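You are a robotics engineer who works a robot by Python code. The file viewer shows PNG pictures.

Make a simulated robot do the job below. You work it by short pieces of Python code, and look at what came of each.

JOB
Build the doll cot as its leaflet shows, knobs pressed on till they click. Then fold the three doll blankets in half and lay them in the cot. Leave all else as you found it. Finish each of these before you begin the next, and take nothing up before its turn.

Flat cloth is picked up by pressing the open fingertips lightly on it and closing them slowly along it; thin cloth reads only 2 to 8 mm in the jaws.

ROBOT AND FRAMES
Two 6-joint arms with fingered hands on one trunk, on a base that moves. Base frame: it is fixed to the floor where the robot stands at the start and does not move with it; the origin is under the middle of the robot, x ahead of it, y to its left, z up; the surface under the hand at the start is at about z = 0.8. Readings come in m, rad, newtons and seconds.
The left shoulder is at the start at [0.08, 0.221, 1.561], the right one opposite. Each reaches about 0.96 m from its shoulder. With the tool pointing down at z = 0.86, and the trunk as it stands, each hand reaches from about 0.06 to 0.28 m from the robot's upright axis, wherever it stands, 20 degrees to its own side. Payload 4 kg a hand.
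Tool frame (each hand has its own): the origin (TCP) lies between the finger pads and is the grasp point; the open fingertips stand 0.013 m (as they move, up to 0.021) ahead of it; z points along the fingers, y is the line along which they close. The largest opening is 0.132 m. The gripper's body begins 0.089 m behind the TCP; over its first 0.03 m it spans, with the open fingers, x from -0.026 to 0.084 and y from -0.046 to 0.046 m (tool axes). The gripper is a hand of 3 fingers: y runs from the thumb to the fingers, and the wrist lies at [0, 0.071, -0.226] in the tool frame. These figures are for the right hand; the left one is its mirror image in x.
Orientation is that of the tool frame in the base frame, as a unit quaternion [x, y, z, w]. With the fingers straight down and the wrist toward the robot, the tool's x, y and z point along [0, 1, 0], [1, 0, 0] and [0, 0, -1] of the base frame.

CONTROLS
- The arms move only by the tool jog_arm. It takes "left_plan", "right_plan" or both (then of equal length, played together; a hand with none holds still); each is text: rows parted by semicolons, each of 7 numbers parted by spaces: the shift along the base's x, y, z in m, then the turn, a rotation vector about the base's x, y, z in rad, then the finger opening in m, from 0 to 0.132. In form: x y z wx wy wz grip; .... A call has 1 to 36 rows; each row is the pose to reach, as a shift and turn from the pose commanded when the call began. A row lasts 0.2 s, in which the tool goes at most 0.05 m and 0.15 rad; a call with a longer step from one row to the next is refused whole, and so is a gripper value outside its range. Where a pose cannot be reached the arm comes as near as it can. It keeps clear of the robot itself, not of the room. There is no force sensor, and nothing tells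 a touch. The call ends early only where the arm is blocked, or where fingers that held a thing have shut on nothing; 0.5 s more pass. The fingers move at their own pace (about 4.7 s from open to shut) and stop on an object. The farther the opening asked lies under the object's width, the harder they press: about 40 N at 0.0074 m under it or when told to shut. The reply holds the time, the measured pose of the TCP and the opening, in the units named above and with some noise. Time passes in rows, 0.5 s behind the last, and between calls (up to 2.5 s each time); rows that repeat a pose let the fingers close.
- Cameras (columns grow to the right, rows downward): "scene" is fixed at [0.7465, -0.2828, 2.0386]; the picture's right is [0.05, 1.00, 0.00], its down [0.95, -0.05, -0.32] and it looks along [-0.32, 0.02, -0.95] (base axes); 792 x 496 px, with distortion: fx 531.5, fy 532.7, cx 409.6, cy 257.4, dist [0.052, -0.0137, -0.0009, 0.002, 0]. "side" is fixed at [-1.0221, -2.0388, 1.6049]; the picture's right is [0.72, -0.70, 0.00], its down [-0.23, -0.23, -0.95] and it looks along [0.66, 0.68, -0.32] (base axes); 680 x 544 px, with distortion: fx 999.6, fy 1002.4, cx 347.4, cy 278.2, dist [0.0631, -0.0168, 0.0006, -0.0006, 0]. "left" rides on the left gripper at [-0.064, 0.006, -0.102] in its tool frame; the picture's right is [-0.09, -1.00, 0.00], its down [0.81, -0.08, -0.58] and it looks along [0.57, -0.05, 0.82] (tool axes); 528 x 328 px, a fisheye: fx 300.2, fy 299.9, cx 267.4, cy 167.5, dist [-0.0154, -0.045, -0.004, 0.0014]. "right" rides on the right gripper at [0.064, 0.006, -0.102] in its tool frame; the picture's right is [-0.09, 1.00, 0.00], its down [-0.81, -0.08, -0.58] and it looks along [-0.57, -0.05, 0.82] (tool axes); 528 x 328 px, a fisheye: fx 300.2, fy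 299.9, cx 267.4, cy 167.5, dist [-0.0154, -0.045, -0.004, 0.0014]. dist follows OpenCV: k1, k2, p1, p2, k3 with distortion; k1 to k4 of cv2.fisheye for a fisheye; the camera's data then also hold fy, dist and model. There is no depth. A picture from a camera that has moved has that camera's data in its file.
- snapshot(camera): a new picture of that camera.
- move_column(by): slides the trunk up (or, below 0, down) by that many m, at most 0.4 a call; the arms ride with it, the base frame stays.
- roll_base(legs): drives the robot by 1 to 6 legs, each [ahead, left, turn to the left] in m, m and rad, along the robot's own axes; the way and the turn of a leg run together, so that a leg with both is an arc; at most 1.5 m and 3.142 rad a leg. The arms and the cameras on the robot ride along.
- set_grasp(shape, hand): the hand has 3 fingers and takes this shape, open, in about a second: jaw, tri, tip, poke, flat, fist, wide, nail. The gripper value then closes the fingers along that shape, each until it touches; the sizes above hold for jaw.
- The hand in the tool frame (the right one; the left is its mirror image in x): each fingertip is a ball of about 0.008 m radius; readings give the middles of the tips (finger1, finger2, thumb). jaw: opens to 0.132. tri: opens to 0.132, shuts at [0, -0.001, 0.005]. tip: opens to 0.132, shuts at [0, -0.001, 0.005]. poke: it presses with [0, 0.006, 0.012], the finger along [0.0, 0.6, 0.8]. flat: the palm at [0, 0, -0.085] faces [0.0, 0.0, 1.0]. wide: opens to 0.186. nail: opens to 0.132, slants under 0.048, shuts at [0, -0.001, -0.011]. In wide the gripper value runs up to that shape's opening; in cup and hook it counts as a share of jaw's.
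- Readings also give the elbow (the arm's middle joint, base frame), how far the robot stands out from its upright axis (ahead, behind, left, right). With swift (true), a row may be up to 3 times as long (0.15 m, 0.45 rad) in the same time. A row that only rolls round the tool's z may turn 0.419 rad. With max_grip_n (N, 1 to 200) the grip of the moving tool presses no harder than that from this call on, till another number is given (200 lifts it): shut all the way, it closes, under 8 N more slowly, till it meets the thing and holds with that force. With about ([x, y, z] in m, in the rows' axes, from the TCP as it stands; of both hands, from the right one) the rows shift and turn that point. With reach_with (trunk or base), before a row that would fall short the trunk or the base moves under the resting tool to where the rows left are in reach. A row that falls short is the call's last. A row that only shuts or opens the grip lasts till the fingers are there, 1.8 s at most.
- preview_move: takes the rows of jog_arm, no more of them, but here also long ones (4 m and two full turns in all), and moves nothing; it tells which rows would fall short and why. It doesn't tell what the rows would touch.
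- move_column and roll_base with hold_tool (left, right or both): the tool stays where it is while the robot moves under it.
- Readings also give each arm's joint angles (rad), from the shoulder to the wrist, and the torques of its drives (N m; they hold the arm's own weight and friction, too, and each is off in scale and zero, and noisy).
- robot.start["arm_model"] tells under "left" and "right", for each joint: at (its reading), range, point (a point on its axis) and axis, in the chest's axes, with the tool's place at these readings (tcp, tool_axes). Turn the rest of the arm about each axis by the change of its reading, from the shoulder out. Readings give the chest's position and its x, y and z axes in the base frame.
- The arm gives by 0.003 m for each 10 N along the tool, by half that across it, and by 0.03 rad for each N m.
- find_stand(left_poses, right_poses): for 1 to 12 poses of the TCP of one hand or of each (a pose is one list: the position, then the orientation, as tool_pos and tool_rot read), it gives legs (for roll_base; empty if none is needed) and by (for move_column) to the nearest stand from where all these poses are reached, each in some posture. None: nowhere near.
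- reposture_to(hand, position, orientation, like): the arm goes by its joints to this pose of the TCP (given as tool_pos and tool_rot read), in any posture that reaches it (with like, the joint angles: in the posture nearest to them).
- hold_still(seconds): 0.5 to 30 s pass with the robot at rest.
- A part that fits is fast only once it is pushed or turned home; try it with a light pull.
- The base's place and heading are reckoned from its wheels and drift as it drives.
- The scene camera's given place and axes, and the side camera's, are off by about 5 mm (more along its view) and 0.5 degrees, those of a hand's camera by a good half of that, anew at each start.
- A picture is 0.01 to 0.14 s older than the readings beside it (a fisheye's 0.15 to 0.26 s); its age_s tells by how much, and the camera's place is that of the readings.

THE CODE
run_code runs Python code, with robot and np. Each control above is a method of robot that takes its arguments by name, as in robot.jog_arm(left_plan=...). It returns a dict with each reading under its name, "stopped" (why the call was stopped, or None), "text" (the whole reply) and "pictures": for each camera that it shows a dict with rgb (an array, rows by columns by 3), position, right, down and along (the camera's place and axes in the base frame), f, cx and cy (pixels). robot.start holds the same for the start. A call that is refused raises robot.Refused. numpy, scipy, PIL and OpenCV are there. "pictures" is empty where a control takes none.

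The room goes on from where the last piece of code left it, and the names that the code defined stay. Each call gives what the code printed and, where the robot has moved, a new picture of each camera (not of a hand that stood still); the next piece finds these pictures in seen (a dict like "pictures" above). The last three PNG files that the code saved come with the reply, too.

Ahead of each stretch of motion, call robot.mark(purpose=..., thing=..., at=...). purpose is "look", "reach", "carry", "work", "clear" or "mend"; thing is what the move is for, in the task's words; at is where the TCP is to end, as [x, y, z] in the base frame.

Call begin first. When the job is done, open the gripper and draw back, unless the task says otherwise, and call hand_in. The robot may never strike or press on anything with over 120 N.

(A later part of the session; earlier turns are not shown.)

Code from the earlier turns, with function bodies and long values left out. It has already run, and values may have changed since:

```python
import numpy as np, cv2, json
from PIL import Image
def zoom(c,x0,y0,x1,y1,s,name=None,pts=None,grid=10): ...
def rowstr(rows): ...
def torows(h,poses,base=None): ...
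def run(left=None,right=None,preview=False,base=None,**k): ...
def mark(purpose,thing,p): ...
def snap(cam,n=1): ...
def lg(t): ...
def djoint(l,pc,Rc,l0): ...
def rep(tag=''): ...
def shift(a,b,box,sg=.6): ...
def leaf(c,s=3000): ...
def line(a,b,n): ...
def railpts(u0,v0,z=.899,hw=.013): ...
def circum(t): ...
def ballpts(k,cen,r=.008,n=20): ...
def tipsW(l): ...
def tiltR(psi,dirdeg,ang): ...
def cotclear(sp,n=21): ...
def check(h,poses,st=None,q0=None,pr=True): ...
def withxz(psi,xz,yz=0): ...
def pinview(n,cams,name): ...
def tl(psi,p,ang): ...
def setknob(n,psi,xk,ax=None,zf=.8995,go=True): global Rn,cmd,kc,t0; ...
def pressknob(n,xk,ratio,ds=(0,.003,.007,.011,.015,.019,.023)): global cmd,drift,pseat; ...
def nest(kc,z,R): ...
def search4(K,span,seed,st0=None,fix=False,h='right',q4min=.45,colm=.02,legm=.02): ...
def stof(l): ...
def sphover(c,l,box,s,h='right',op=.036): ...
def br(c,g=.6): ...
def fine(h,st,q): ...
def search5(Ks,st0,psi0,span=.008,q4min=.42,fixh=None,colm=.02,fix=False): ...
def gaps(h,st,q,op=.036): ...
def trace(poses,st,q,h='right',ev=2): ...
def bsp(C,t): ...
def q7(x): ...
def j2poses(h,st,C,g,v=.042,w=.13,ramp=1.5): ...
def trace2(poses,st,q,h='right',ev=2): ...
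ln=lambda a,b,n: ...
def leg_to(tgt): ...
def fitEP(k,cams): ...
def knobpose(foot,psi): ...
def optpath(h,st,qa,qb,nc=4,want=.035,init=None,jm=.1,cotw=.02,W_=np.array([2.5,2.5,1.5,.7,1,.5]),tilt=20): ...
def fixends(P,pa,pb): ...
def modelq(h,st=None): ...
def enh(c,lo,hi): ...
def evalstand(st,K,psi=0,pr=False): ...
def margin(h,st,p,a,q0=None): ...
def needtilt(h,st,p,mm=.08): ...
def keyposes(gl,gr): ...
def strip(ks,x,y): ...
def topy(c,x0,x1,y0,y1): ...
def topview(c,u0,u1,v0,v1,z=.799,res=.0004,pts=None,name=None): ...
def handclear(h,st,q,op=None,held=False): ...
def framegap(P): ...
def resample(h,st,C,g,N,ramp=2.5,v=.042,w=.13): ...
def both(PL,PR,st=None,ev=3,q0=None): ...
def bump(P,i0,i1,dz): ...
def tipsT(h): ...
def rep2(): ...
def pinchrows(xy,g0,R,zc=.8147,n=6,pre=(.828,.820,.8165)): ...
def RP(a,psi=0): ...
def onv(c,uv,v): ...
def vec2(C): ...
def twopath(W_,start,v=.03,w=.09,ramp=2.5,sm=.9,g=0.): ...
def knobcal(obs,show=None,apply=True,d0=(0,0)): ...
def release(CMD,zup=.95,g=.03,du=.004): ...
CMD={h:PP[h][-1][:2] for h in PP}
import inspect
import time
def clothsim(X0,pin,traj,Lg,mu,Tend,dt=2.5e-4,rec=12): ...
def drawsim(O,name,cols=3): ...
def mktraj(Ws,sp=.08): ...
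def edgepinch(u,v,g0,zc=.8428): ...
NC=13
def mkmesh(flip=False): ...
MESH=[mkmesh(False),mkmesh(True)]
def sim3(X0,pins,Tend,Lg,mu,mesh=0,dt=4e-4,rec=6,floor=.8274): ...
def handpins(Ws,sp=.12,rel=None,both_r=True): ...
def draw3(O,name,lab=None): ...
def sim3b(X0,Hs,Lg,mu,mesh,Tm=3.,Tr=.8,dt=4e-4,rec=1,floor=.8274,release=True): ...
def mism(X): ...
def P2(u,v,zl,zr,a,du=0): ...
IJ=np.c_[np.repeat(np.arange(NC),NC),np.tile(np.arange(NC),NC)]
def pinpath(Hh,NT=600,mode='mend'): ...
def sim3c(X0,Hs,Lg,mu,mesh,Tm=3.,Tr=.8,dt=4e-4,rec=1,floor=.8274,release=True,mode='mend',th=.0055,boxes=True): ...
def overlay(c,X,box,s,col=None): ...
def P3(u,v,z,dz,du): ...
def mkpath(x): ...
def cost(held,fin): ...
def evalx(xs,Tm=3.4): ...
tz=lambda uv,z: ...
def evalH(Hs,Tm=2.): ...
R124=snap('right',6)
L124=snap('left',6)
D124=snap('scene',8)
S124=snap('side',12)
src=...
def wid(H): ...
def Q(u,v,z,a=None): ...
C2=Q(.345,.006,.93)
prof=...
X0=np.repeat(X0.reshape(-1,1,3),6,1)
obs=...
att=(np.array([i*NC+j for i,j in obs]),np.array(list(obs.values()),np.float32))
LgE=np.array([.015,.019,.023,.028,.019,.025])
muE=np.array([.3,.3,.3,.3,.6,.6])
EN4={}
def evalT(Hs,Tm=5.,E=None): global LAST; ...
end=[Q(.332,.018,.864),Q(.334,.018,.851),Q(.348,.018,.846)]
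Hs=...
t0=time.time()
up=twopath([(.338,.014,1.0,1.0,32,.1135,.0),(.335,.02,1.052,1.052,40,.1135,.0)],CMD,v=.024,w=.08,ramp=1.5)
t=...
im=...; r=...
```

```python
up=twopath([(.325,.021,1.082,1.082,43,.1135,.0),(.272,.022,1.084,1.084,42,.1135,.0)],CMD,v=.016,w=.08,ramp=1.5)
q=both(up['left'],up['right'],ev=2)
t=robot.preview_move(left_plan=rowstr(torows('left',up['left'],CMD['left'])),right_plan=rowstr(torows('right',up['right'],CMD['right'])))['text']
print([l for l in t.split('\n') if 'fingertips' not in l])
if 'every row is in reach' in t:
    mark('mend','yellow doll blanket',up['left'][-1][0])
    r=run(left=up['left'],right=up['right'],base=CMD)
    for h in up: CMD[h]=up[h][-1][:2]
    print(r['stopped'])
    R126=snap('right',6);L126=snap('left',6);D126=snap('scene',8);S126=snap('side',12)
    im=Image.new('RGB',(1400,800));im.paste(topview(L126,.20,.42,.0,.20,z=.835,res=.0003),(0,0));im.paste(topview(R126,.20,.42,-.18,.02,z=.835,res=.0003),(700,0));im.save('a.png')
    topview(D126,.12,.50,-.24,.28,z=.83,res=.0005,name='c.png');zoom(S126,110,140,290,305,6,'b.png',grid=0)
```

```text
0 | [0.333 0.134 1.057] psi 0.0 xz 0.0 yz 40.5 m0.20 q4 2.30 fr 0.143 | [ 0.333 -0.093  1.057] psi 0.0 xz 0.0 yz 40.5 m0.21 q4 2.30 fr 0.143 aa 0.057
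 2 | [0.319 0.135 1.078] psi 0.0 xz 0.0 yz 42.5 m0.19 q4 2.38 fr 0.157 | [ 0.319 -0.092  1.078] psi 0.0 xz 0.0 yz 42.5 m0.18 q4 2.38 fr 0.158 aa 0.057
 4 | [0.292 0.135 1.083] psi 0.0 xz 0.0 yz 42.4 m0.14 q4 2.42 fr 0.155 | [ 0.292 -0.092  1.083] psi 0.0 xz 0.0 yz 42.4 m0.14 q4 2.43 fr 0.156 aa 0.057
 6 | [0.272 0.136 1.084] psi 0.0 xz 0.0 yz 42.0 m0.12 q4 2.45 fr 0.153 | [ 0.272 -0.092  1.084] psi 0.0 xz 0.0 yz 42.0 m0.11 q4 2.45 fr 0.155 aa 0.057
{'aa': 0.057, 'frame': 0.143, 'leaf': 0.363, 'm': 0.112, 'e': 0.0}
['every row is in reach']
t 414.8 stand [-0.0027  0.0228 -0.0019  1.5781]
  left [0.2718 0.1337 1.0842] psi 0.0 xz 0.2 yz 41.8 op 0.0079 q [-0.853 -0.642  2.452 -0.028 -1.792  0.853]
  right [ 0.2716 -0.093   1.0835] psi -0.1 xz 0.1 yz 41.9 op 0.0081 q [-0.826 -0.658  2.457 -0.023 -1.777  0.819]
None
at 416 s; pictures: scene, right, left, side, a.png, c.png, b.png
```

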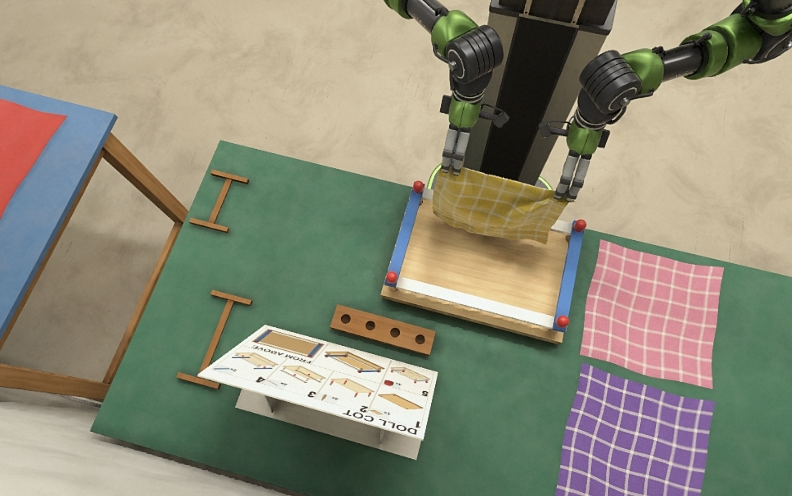

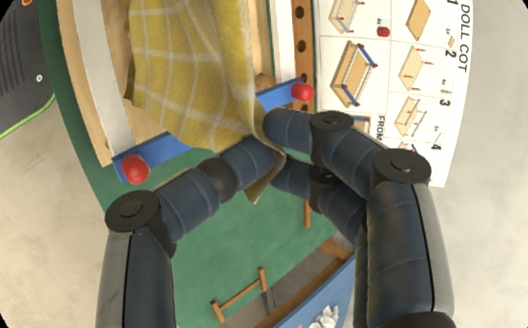

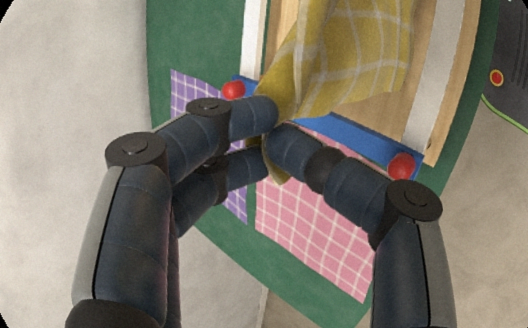

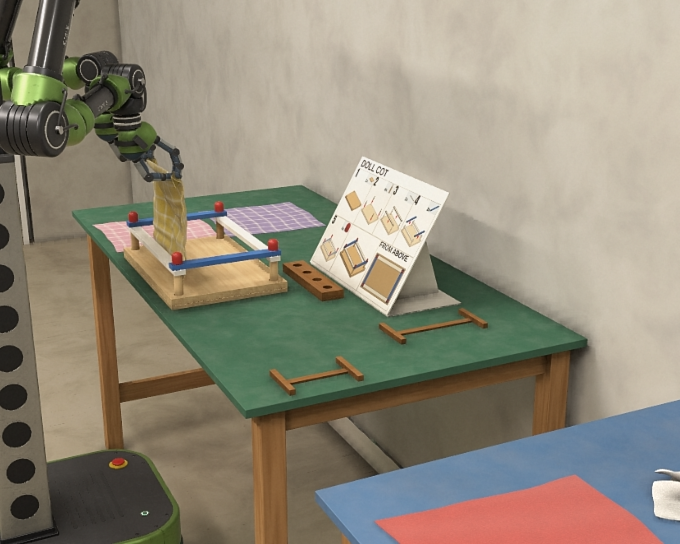

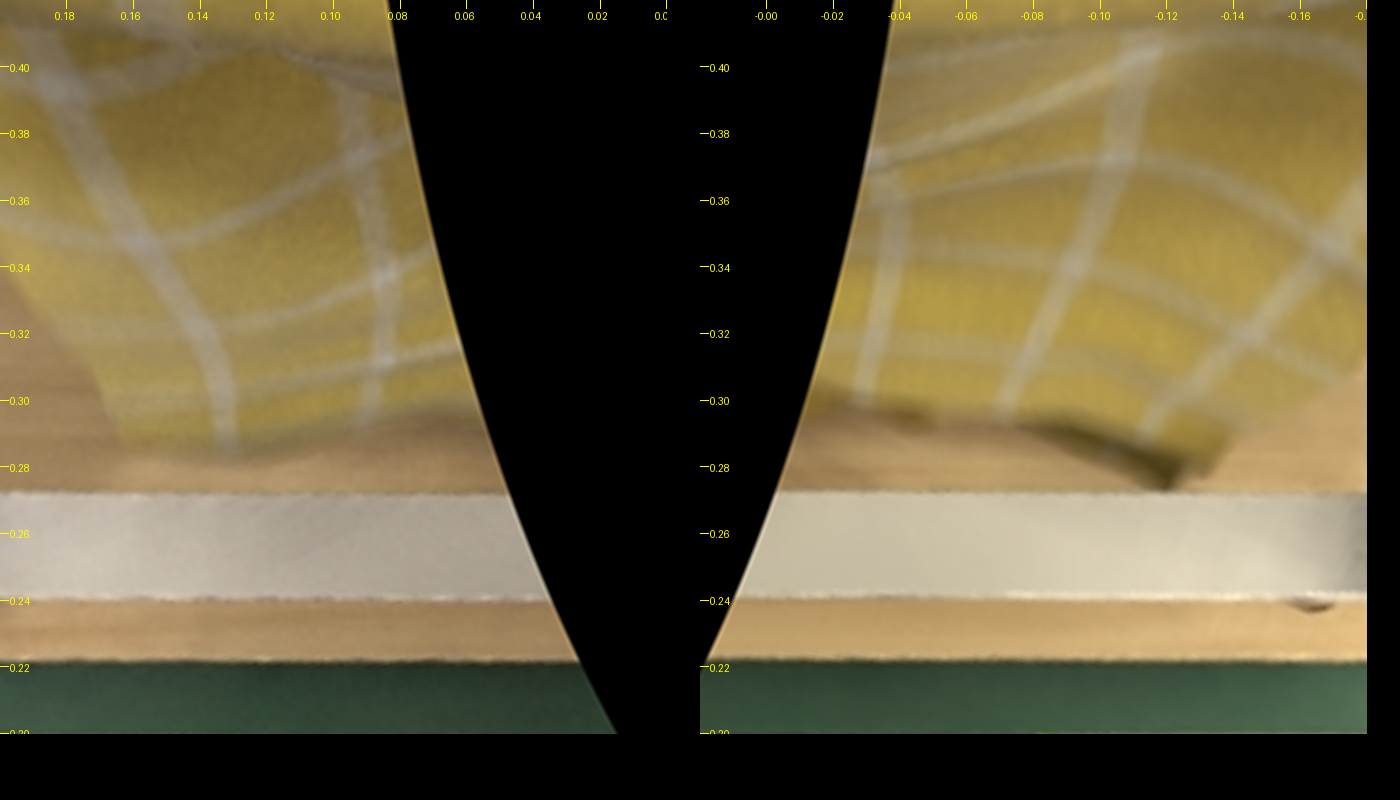

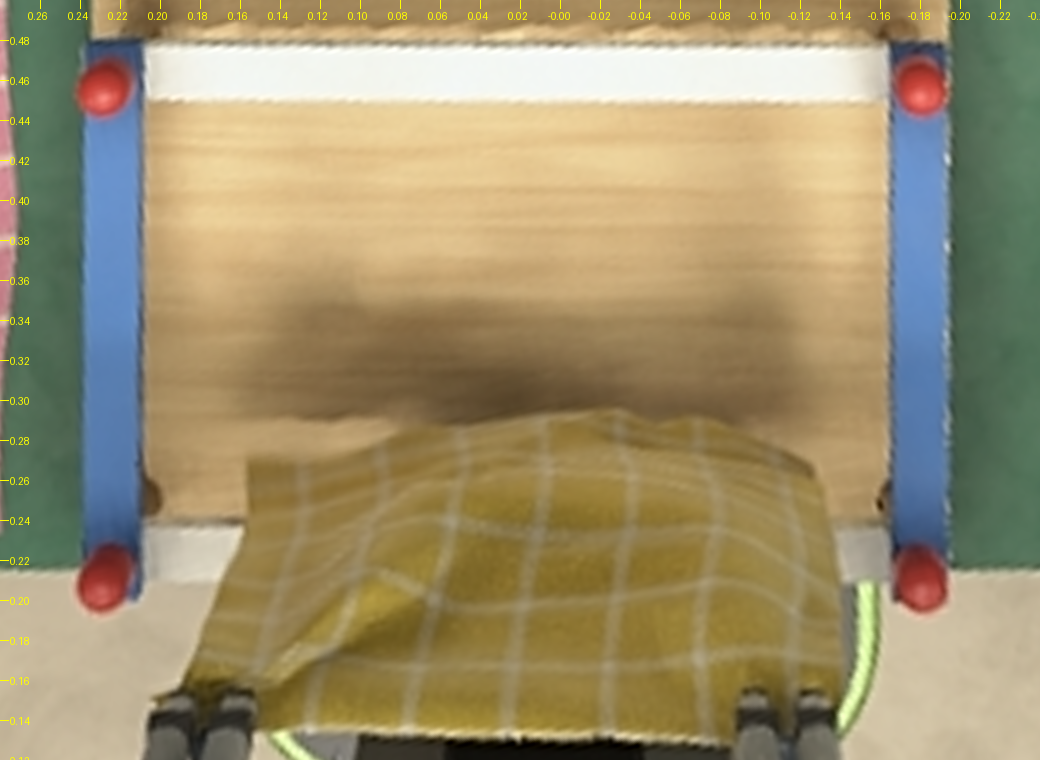

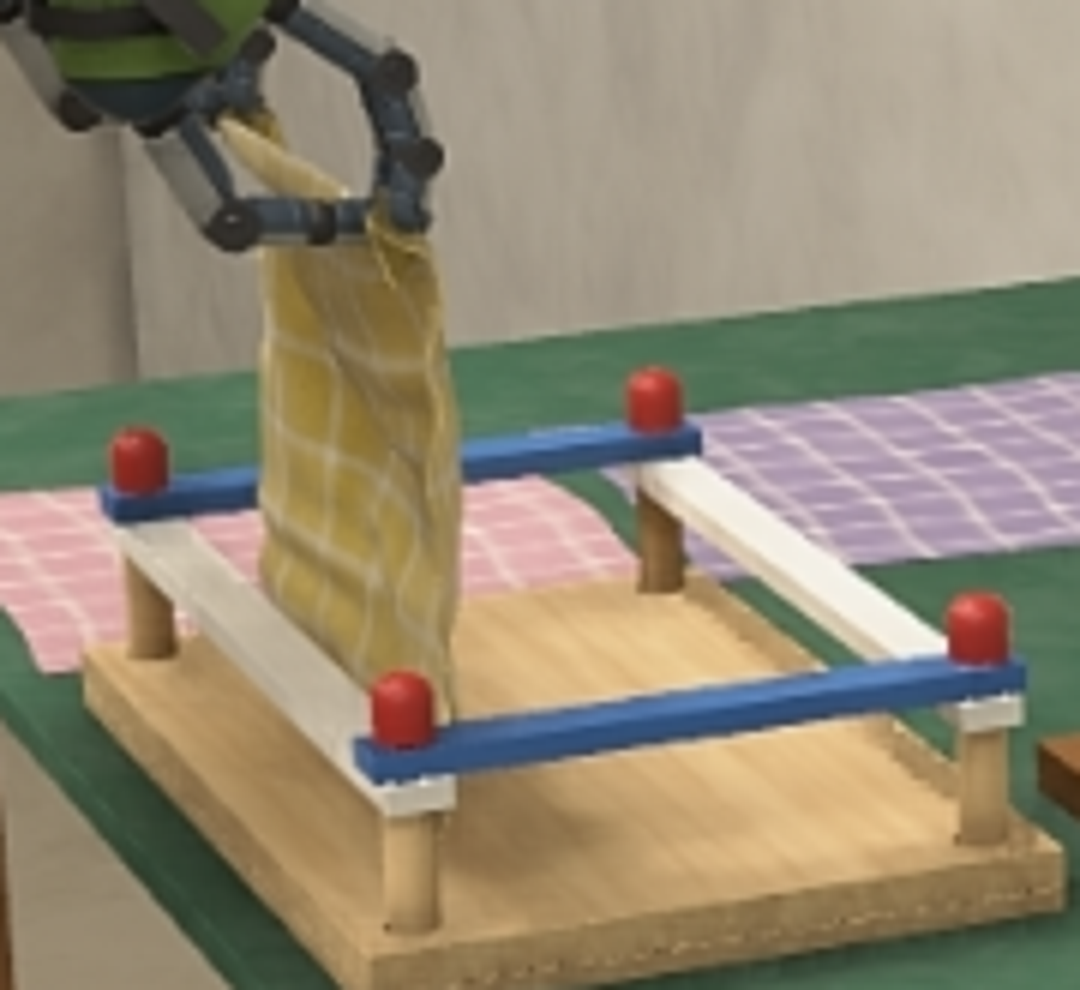

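```python
dn=twopath([(.274,.02,1.058,1.063,39,.1135,.0),(.315,.018,1.040,1.043,37,.1135,0),(.37,.016,1.015,1.016,35,.1135,0),(.415,.016,.985,.985,31,.1135,0),(.436,.016,.955,.955,27,.1135,0)],CMD,v=.018,w=.08,ramp=1.5,sm=.6)
q=both(dn['left'],dn['right'],ev=3)
t=robot.preview_move(left_plan=rowstr(torows('left',dn['left'],CMD['left'])),right_plan=rowstr(torows('right',dn['right'],CMD['right'])))['text']
print([l for l in t.split('\n') if 'fingertips' not in l])
if 'every row is in reach' in t:
    mark('mend','yellow doll blanket',dn['left'][-1][0])
    r=run(left=dn['left'],right=dn['right'],base=CMD)
    for h in dn: CMD[h]=dn[h][-1][:2]
    print(r['stopped'])
    R127=snap('right',6);L127=snap('left',6);D127=snap('scene',8);S127=snap('side',12)
    im=Image.new('RGB',(1400,800));im.paste(topview(L127,.26,.48,.0,.20,z=.827,res=.0003),(0,0));im.paste(topview(R127,.26,.48,-.18,.02,z=.827,res=.0003),(700,0));im.save('a.png')
    topview(D127,.18,.56,-.24,.28,z=.83,res=.0005,name='c.png');zoom(S127,130,190,300,305,6,'b.png',grid=0)
```

```text
0 | [0.273 0.135 1.078] psi 0.0 xz 0.0 yz 41.3 m0.13 q4 2.43 fr 0.148 | [ 0.273 -0.092  1.079] psi 0.0 xz 0.0 yz 41.3 m0.13 q4 2.44 fr 0.150 aa 0.057
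 3 | [0.304 0.132 1.045] psi 0.0 xz 0.0 yz 37.6 m0.20 q4 2.30 fr 0.126 | [ 0.304 -0.095  1.049] psi 0.0 xz 0.0 yz 37.6 m0.20 q4 2.32 fr 0.127 aa 0.057
 6 | [0.351 0.13  1.023] psi 0.0 xz 0.0 yz 35.7 m0.17 q4 2.16 fr 0.124 | [ 0.351 -0.097  1.025] psi 0.0 xz 0.0 yz 35.7 m0.17 q4 2.18 fr 0.122 aa 0.057
 9 | [0.397 0.13  0.997] psi 0.0 xz 0.0 yz 32.6 m0.15 q4 1.99 fr 0.102 | [ 0.397 -0.097  0.997] psi 0.0 xz 0.0 yz 32.6 m0.15 q4 2.01 fr 0.098 aa 0.057
12 | [0.433 0.13  0.96 ] psi 0.0 xz 0.0 yz 27.6 m0.15 q4 1.77 fr 0.062 | [ 0.433 -0.097  0.96 ] psi 0.0 xz 0.0 yz 27.6 m0.15 q4 1.78 fr 0.056 aa 0.057
13 | [0.436 0.13  0.955] psi 0.0 xz 0.0 yz 27.0 m0.15 q4 1.74 fr 0.059 | [ 0.436 -0.098  0.955] psi 0.0 xz 0.0 yz 27.0 m0.15 q4 1.76 fr 0.052 aa 0.057
{'aa': 0.057, 'frame': 0.052, 'leaf': 0.224, 'm': 0.125, 'e': 0.0}
['every row is in reach']
t 420.4 stand [-0.0008  0.0228 -0.0019  1.5781]
  left [0.4367 0.1277 0.955 ] psi -0.0 xz 0.2 yz 27.0 op 0.0079 q [-0.349 -0.113  1.758  0.079 -1.859  0.365]
  right [ 0.4361 -0.099   0.9546] psi 0.1 xz -0.1 yz 27.1 op 0.0081 q [-0.304 -0.129  1.772  0.07  -1.857  0.312]
None
at 420 s; pictures: scene, right, left, side, a.png, c.png, b.png
```

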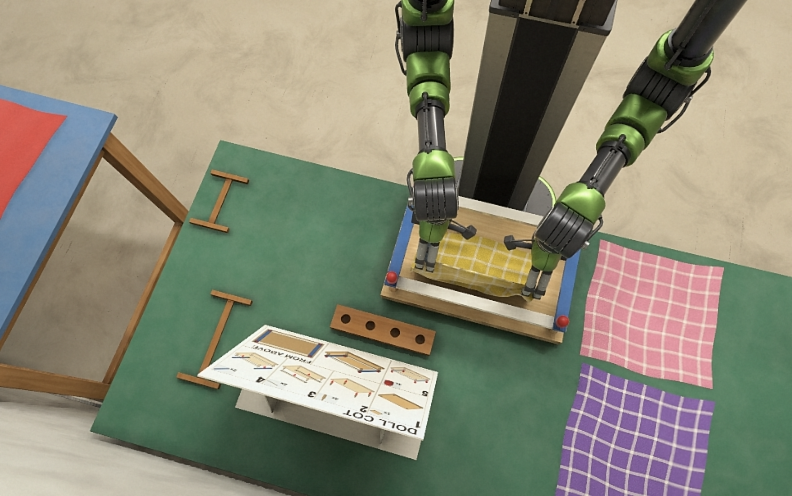

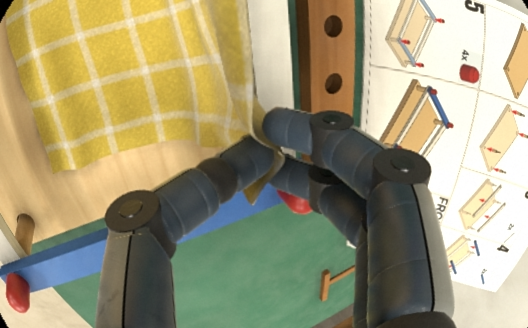

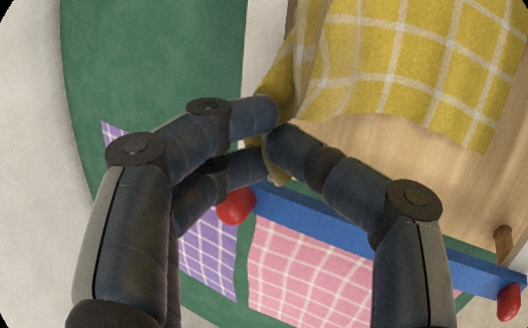

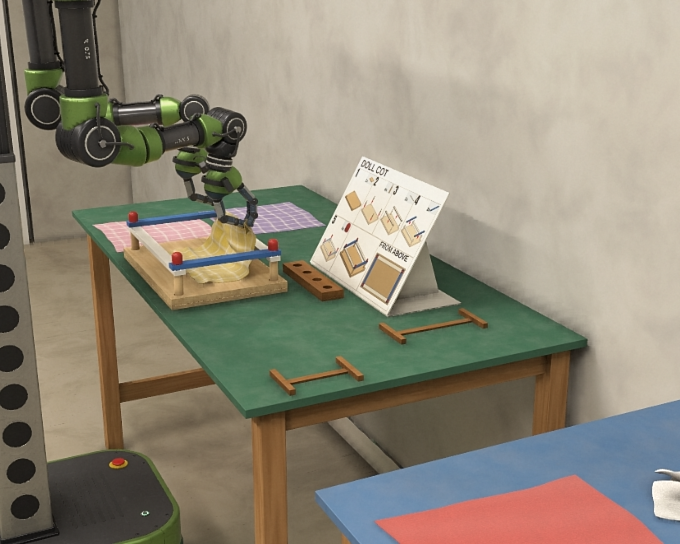

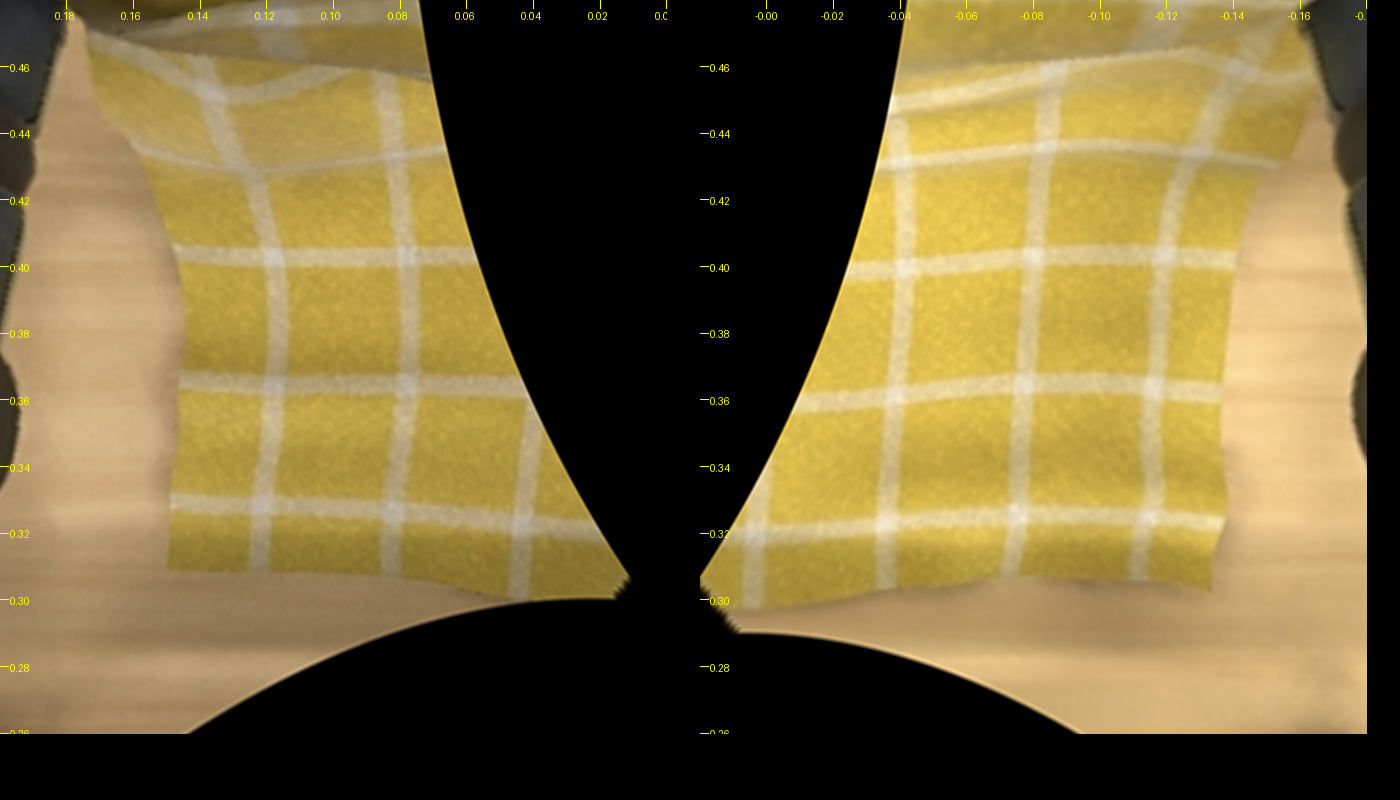

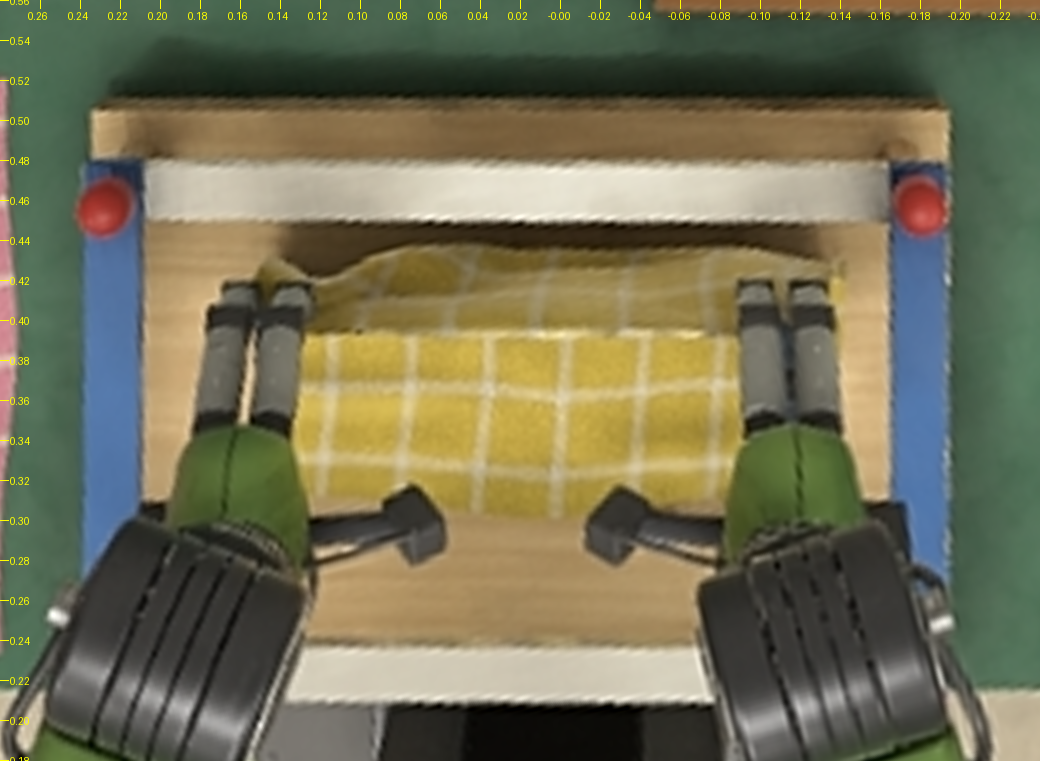

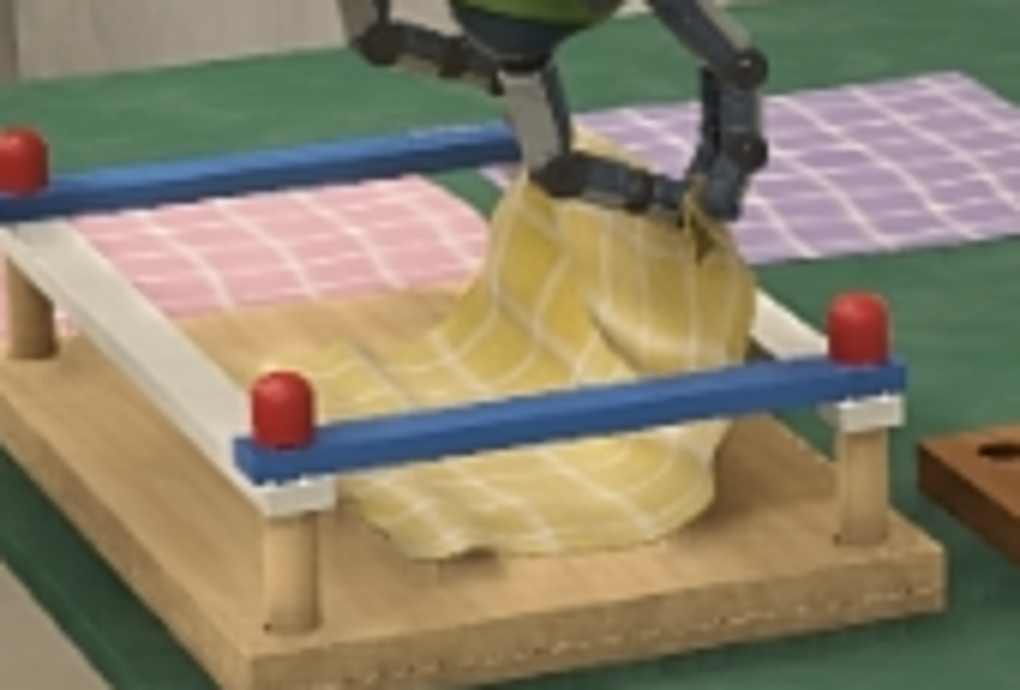

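```python
dn=twopath([(.444,.014,.928,.928,24,.1135,.0),(.425,.012,.912,.912,19,.1135,0),(.395,.011,.900,.900,15,.1135,0)],CMD,v=.014,w=.06,ramp=1.5,sm=.5)
q=both(dn['left'],dn['right'],ev=1)
mark('mend','yellow doll blanket',dn['left'][-1][0])
r=run(left=dn['left'],right=dn['right'],base=CMD)
for h in dn: CMD[h]=dn[h][-1][:2]
print(r['stopped'])
def look(n,z=.827,u0=.26,u1=.48):
    G=globals();R_=G['R%d'%n]=snap('right',5);L_=G['L%d'%n]=snap('left',5);D_=G['D%d'%n]=snap('scene',8);S_=G['S%d'%n]=snap('side',10)
    im=Image.new('RGB',(1400,760));im.paste(topview(L_,u0,u1,.0,.20,z=z,res=.0003),(0,0));im.paste(topview(R_,u0,u1,-.18,.02,z=z,res=.0003),(700,0));im.save('a.png')
    topview(D_,.18,.56,-.24,.28,z=z+.003,res=.0005,name='c.png');zoom(S_,130,200,300,305,6,'b.png',grid=0)
look(128)
```

```text
0 | [0.437 0.129 0.951] psi 0.0 xz 0.0 yz 26.5 m0.15 q4 1.73 fr 0.056 | [ 0.437 -0.098  0.951] psi 0.0 xz 0.0 yz 26.5 m0.15 q4 1.74 fr 0.049 aa 0.057
 1 | [0.441 0.128 0.939] psi 0.0 xz 0.0 yz 25.2 m0.16 q4 1.67 fr 0.044 | [ 0.441 -0.099  0.939] psi 0.0 xz 0.0 yz 25.2 m0.16 q4 1.68 fr 0.043 aa 0.057
 2 | [0.441 0.127 0.928] psi 0.0 xz 0.0 yz 23.5 m0.17 q4 1.62 fr 0.033 | [ 0.441 -0.1    0.928] psi 0.0 xz 0.0 yz 23.5 m0.16 q4 1.63 fr 0.033 aa 0.057
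 3 | [0.433 0.126 0.919] psi 0.0 xz 0.0 yz 21.1 m0.15 q4 1.59 fr 0.028 | [ 0.433 -0.101  0.919] psi 0.0 xz 0.0 yz 21.1 m0.15 q4 1.60 fr 0.028 aa 0.057
 4 | [0.422 0.126 0.912] psi 0.0 xz 0.0 yz 18.8 m0.14 q4 1.57 fr 0.030 | [ 0.422 -0.101  0.912] psi 0.0 xz 0.0 yz 18.8 m0.13 q4 1.58 fr 0.030 aa 0.057
 5 | [0.411 0.125 0.906] psi 0.0 xz 0.0 yz 17.1 m0.12 q4 1.56 fr 0.037 | [ 0.411 -0.102  0.906] psi 0.0 xz 0.0 yz 17.1 m0.11 q4 1.58 fr 0.034 aa 0.057
 6 | [0.399 0.125 0.902] psi 0.0 xz 0.0 yz 15.5 m0.11 q4 1.56 fr 0.047 | [ 0.399 -0.102  0.902] psi 0.0 xz 0.0 yz 15.5 m0.10 q4 1.58 fr 0.034 aa 0.057
 7 | [0.395 0.124 0.9  ] psi 0.0 xz 0.0 yz 15.0 m0.11 q4 1.56 fr 0.051 | [ 0.395 -0.103  0.9  ] psi 0.0 xz 0.0 yz 15.0 m0.10 q4 1.58 fr 0.033 aa 0.057
{'aa': 0.057, 'frame': 0.028, 'leaf': 0.207, 'm': 0.099, 'e': 0.0}
t 422.5 stand [-0.0007  0.0228 -0.0019  1.5781]
  left [0.3954 0.1225 0.9   ] psi 0.0 xz 0.1 yz 15.0 op 0.0079 q [-0.354 -0.073  1.566  0.155 -1.901  0.377]
  right [ 0.3954 -0.104   0.9   ] psi 0.1 xz 0.1 yz 15.0 op 0.0081 q [-0.281 -0.094  1.587  0.124 -1.911  0.295]
None
at 423 s; pictures: scene, right, left, side, a.png, c.png, b.png
```

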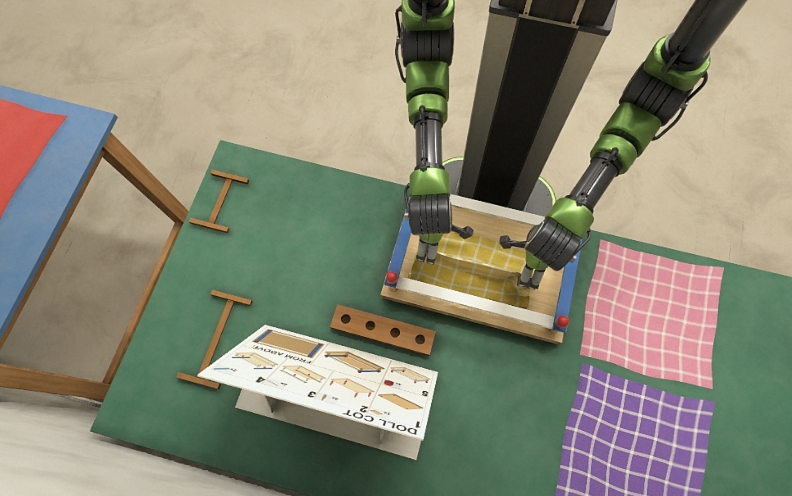

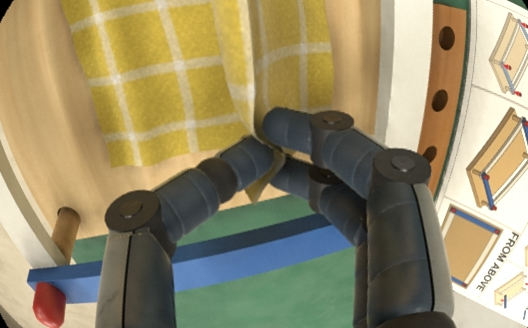

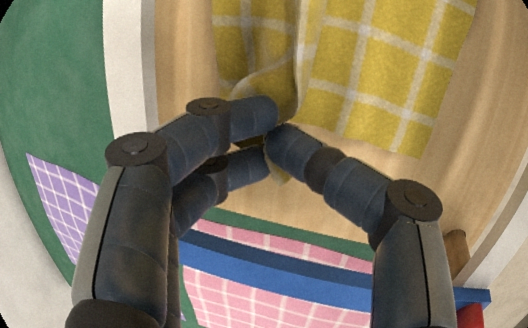

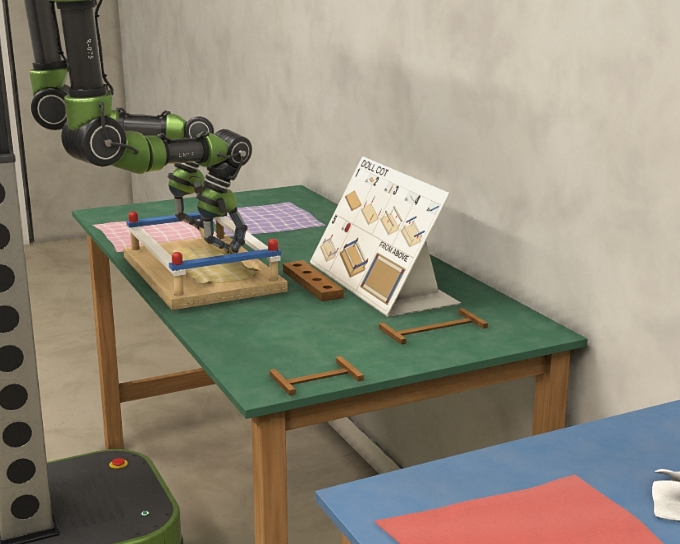

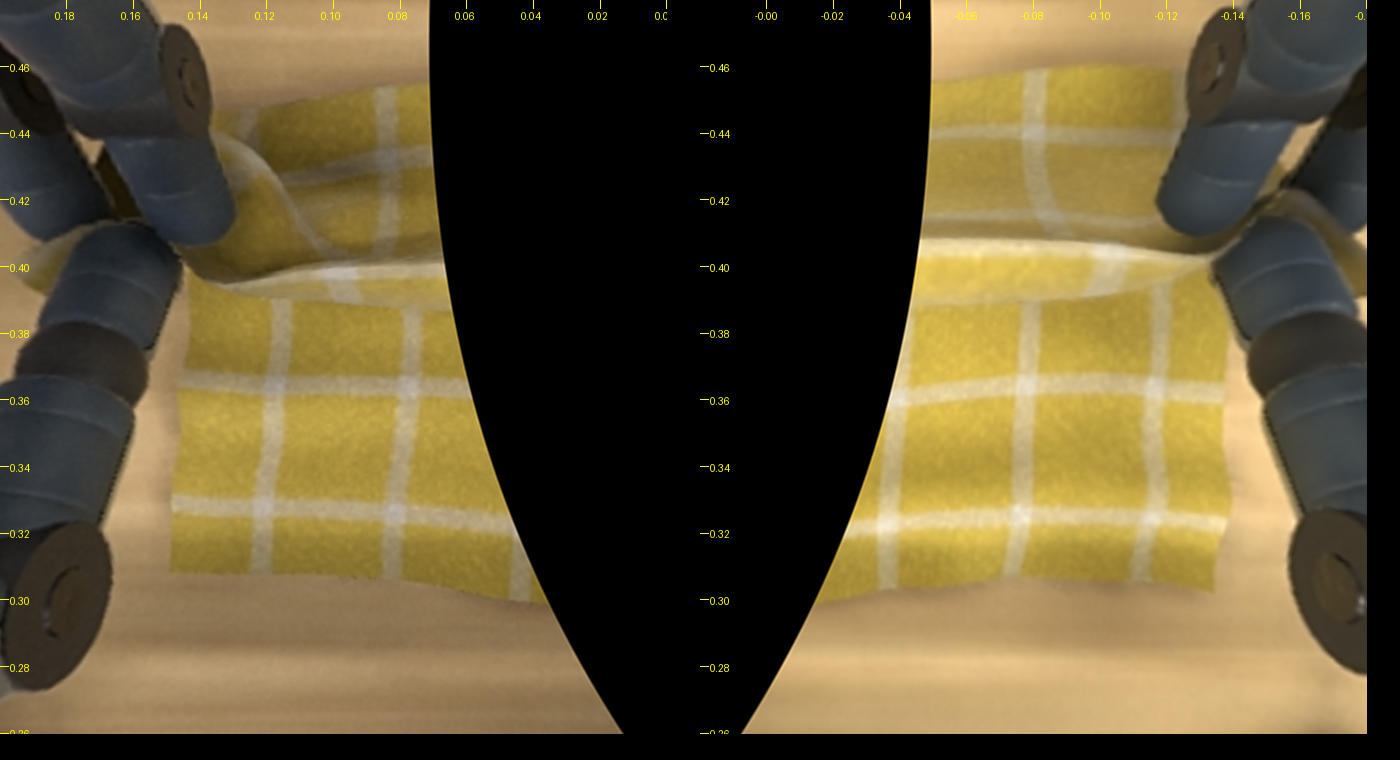

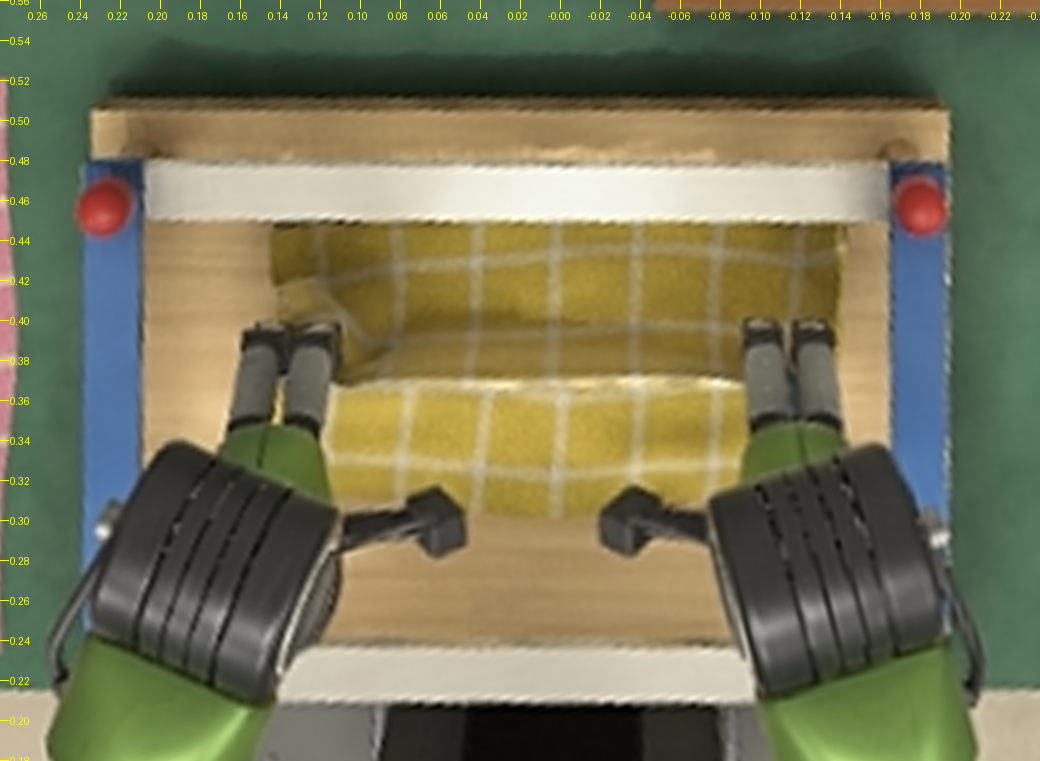

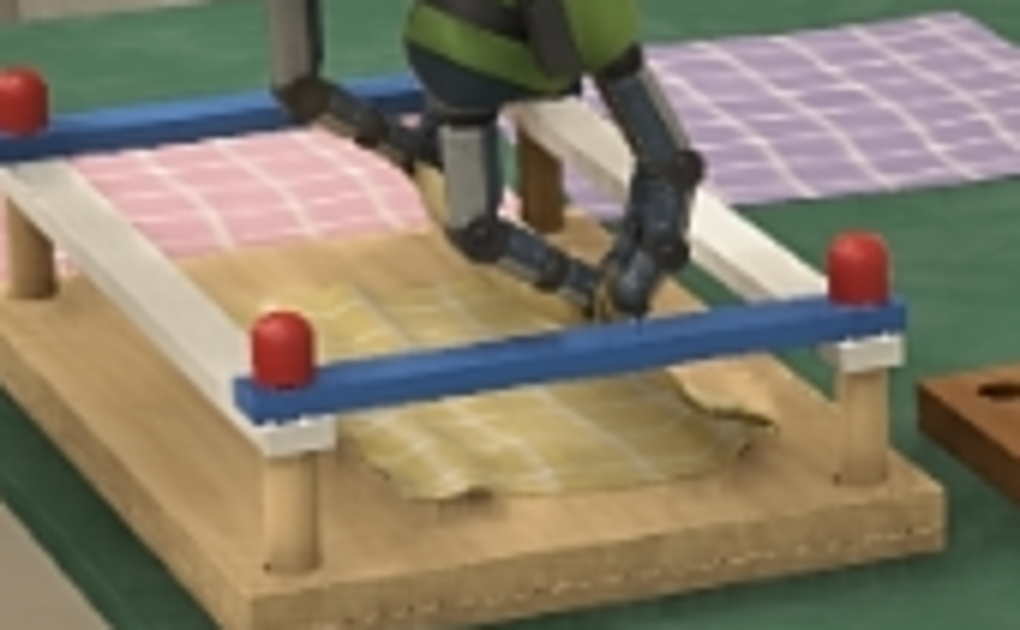

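```python
dn=twopath([(.358,.010,.882,.882,11.5,.1135,.0),(.337,.010,.863,.863,8,.1135,0),(.339,.010,.852,.852,6,.1135,0),(.347,.010,.8475,.8475,5,.1135,0)],CMD,v=.013,w=.06,ramp=1.5,sm=.35)
q=both(dn['left'],dn['right'],ev=1)
mark('mend','yellow doll blanket',dn['left'][-1][0])
r=run(left=dn['left'],right=dn['right'],base=CMD)
for h in dn: CMD[h]=dn[h][-1][:2]
print(r['stopped']);look(129)
```

```text
0 | [0.391 0.124 0.898] psi 0.0 xz 0.0 yz 14.7 m0.11 q4 1.55 fr 0.052 | [ 0.391 -0.103  0.898] psi 0.0 xz 0.0 yz 14.7 m0.10 q4 1.57 fr 0.033 aa 0.057
 1 | [0.381 0.124 0.893] psi 0.0 xz 0.0 yz 13.7 m0.11 q4 1.55 fr 0.052 | [ 0.381 -0.103  0.893] psi 0.0 xz 0.0 yz 13.7 m0.10 q4 1.57 fr 0.033 aa 0.057
 2 | [0.37  0.124 0.888] psi 0.0 xz 0.0 yz 12.7 m0.11 q4 1.55 fr 0.053 | [ 0.37  -0.103  0.888] psi 0.0 xz 0.0 yz 12.7 m0.10 q4 1.57 fr 0.033 aa 0.057
 3 | [0.36  0.124 0.883] psi 0.0 xz 0.0 yz 11.6 m0.11 q4 1.54 fr 0.047 | [ 0.36  -0.103  0.883] psi 0.0 xz 0.0 yz 11.6 m0.10 q4 1.56 fr 0.033 aa 0.057
 4 | [0.351 0.124 0.876] psi 0.0 xz 0.0 yz 10.3 m0.11 q4 1.52 fr 0.037 | [ 0.351 -0.103  0.876] psi 0.0 xz 0.0 yz 10.3 m0.10 q4 1.54 fr 0.033 aa 0.057
 5 | [0.342 0.124 0.868] psi 0.0 xz 0.0 yz 8.9 m0.12 q4 1.50 fr 0.027 | [ 0.342 -0.103  0.868] psi 0.0 xz 0.0 yz 8.9 m0.10 q4 1.52 fr 0.027 aa 0.057
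 6 | [0.338 0.124 0.858] psi 0.0 xz 0.0 yz 7.1 m0.12 q4 1.45 fr 0.020 | [ 0.338 -0.103  0.858] psi 0.0 xz 0.0 yz 7.1 m0.11 q4 1.47 fr 0.020 aa 0.057
 7 | [0.344 0.124 0.85 ] psi 0.0 xz 0.0 yz 5.4 m0.12 q4 1.38 fr 0.025 | [ 0.344 -0.103  0.85 ] psi 0.0 xz 0.0 yz 5.4 m0.11 q4 1.40 fr 0.025 aa 0.057
 8 | [0.347 0.124 0.848] psi 0.0 xz 0.0 yz 5.0 m0.12 q4 1.35 fr 0.028 | [ 0.347 -0.104  0.848] psi 0.0 xz 0.0 yz 5.0 m0.11 q4 1.37 fr 0.028 aa 0.057
{'aa': 0.057, 'frame': 0.02, 'leaf': 0.241, 'm': 0.098, 'e': 0.0}
t 424.8 stand [-0.0002  0.0226 -0.0019  1.5781]
  left [0.347  0.1216 0.8479] psi 0.1 xz 0.1 yz 5.0 op 0.0079 q [-0.363 -0.051  1.368  0.216 -1.888  0.374]
  right [ 0.3473 -0.1053  0.8475] psi 0.1 xz -0.1 yz 4.9 op 0.0081 q [-0.286 -0.07   1.389  0.169 -1.904  0.291]
None
at 425 s; pictures: scene, right, left, side, a.png, c.png, b.png
```

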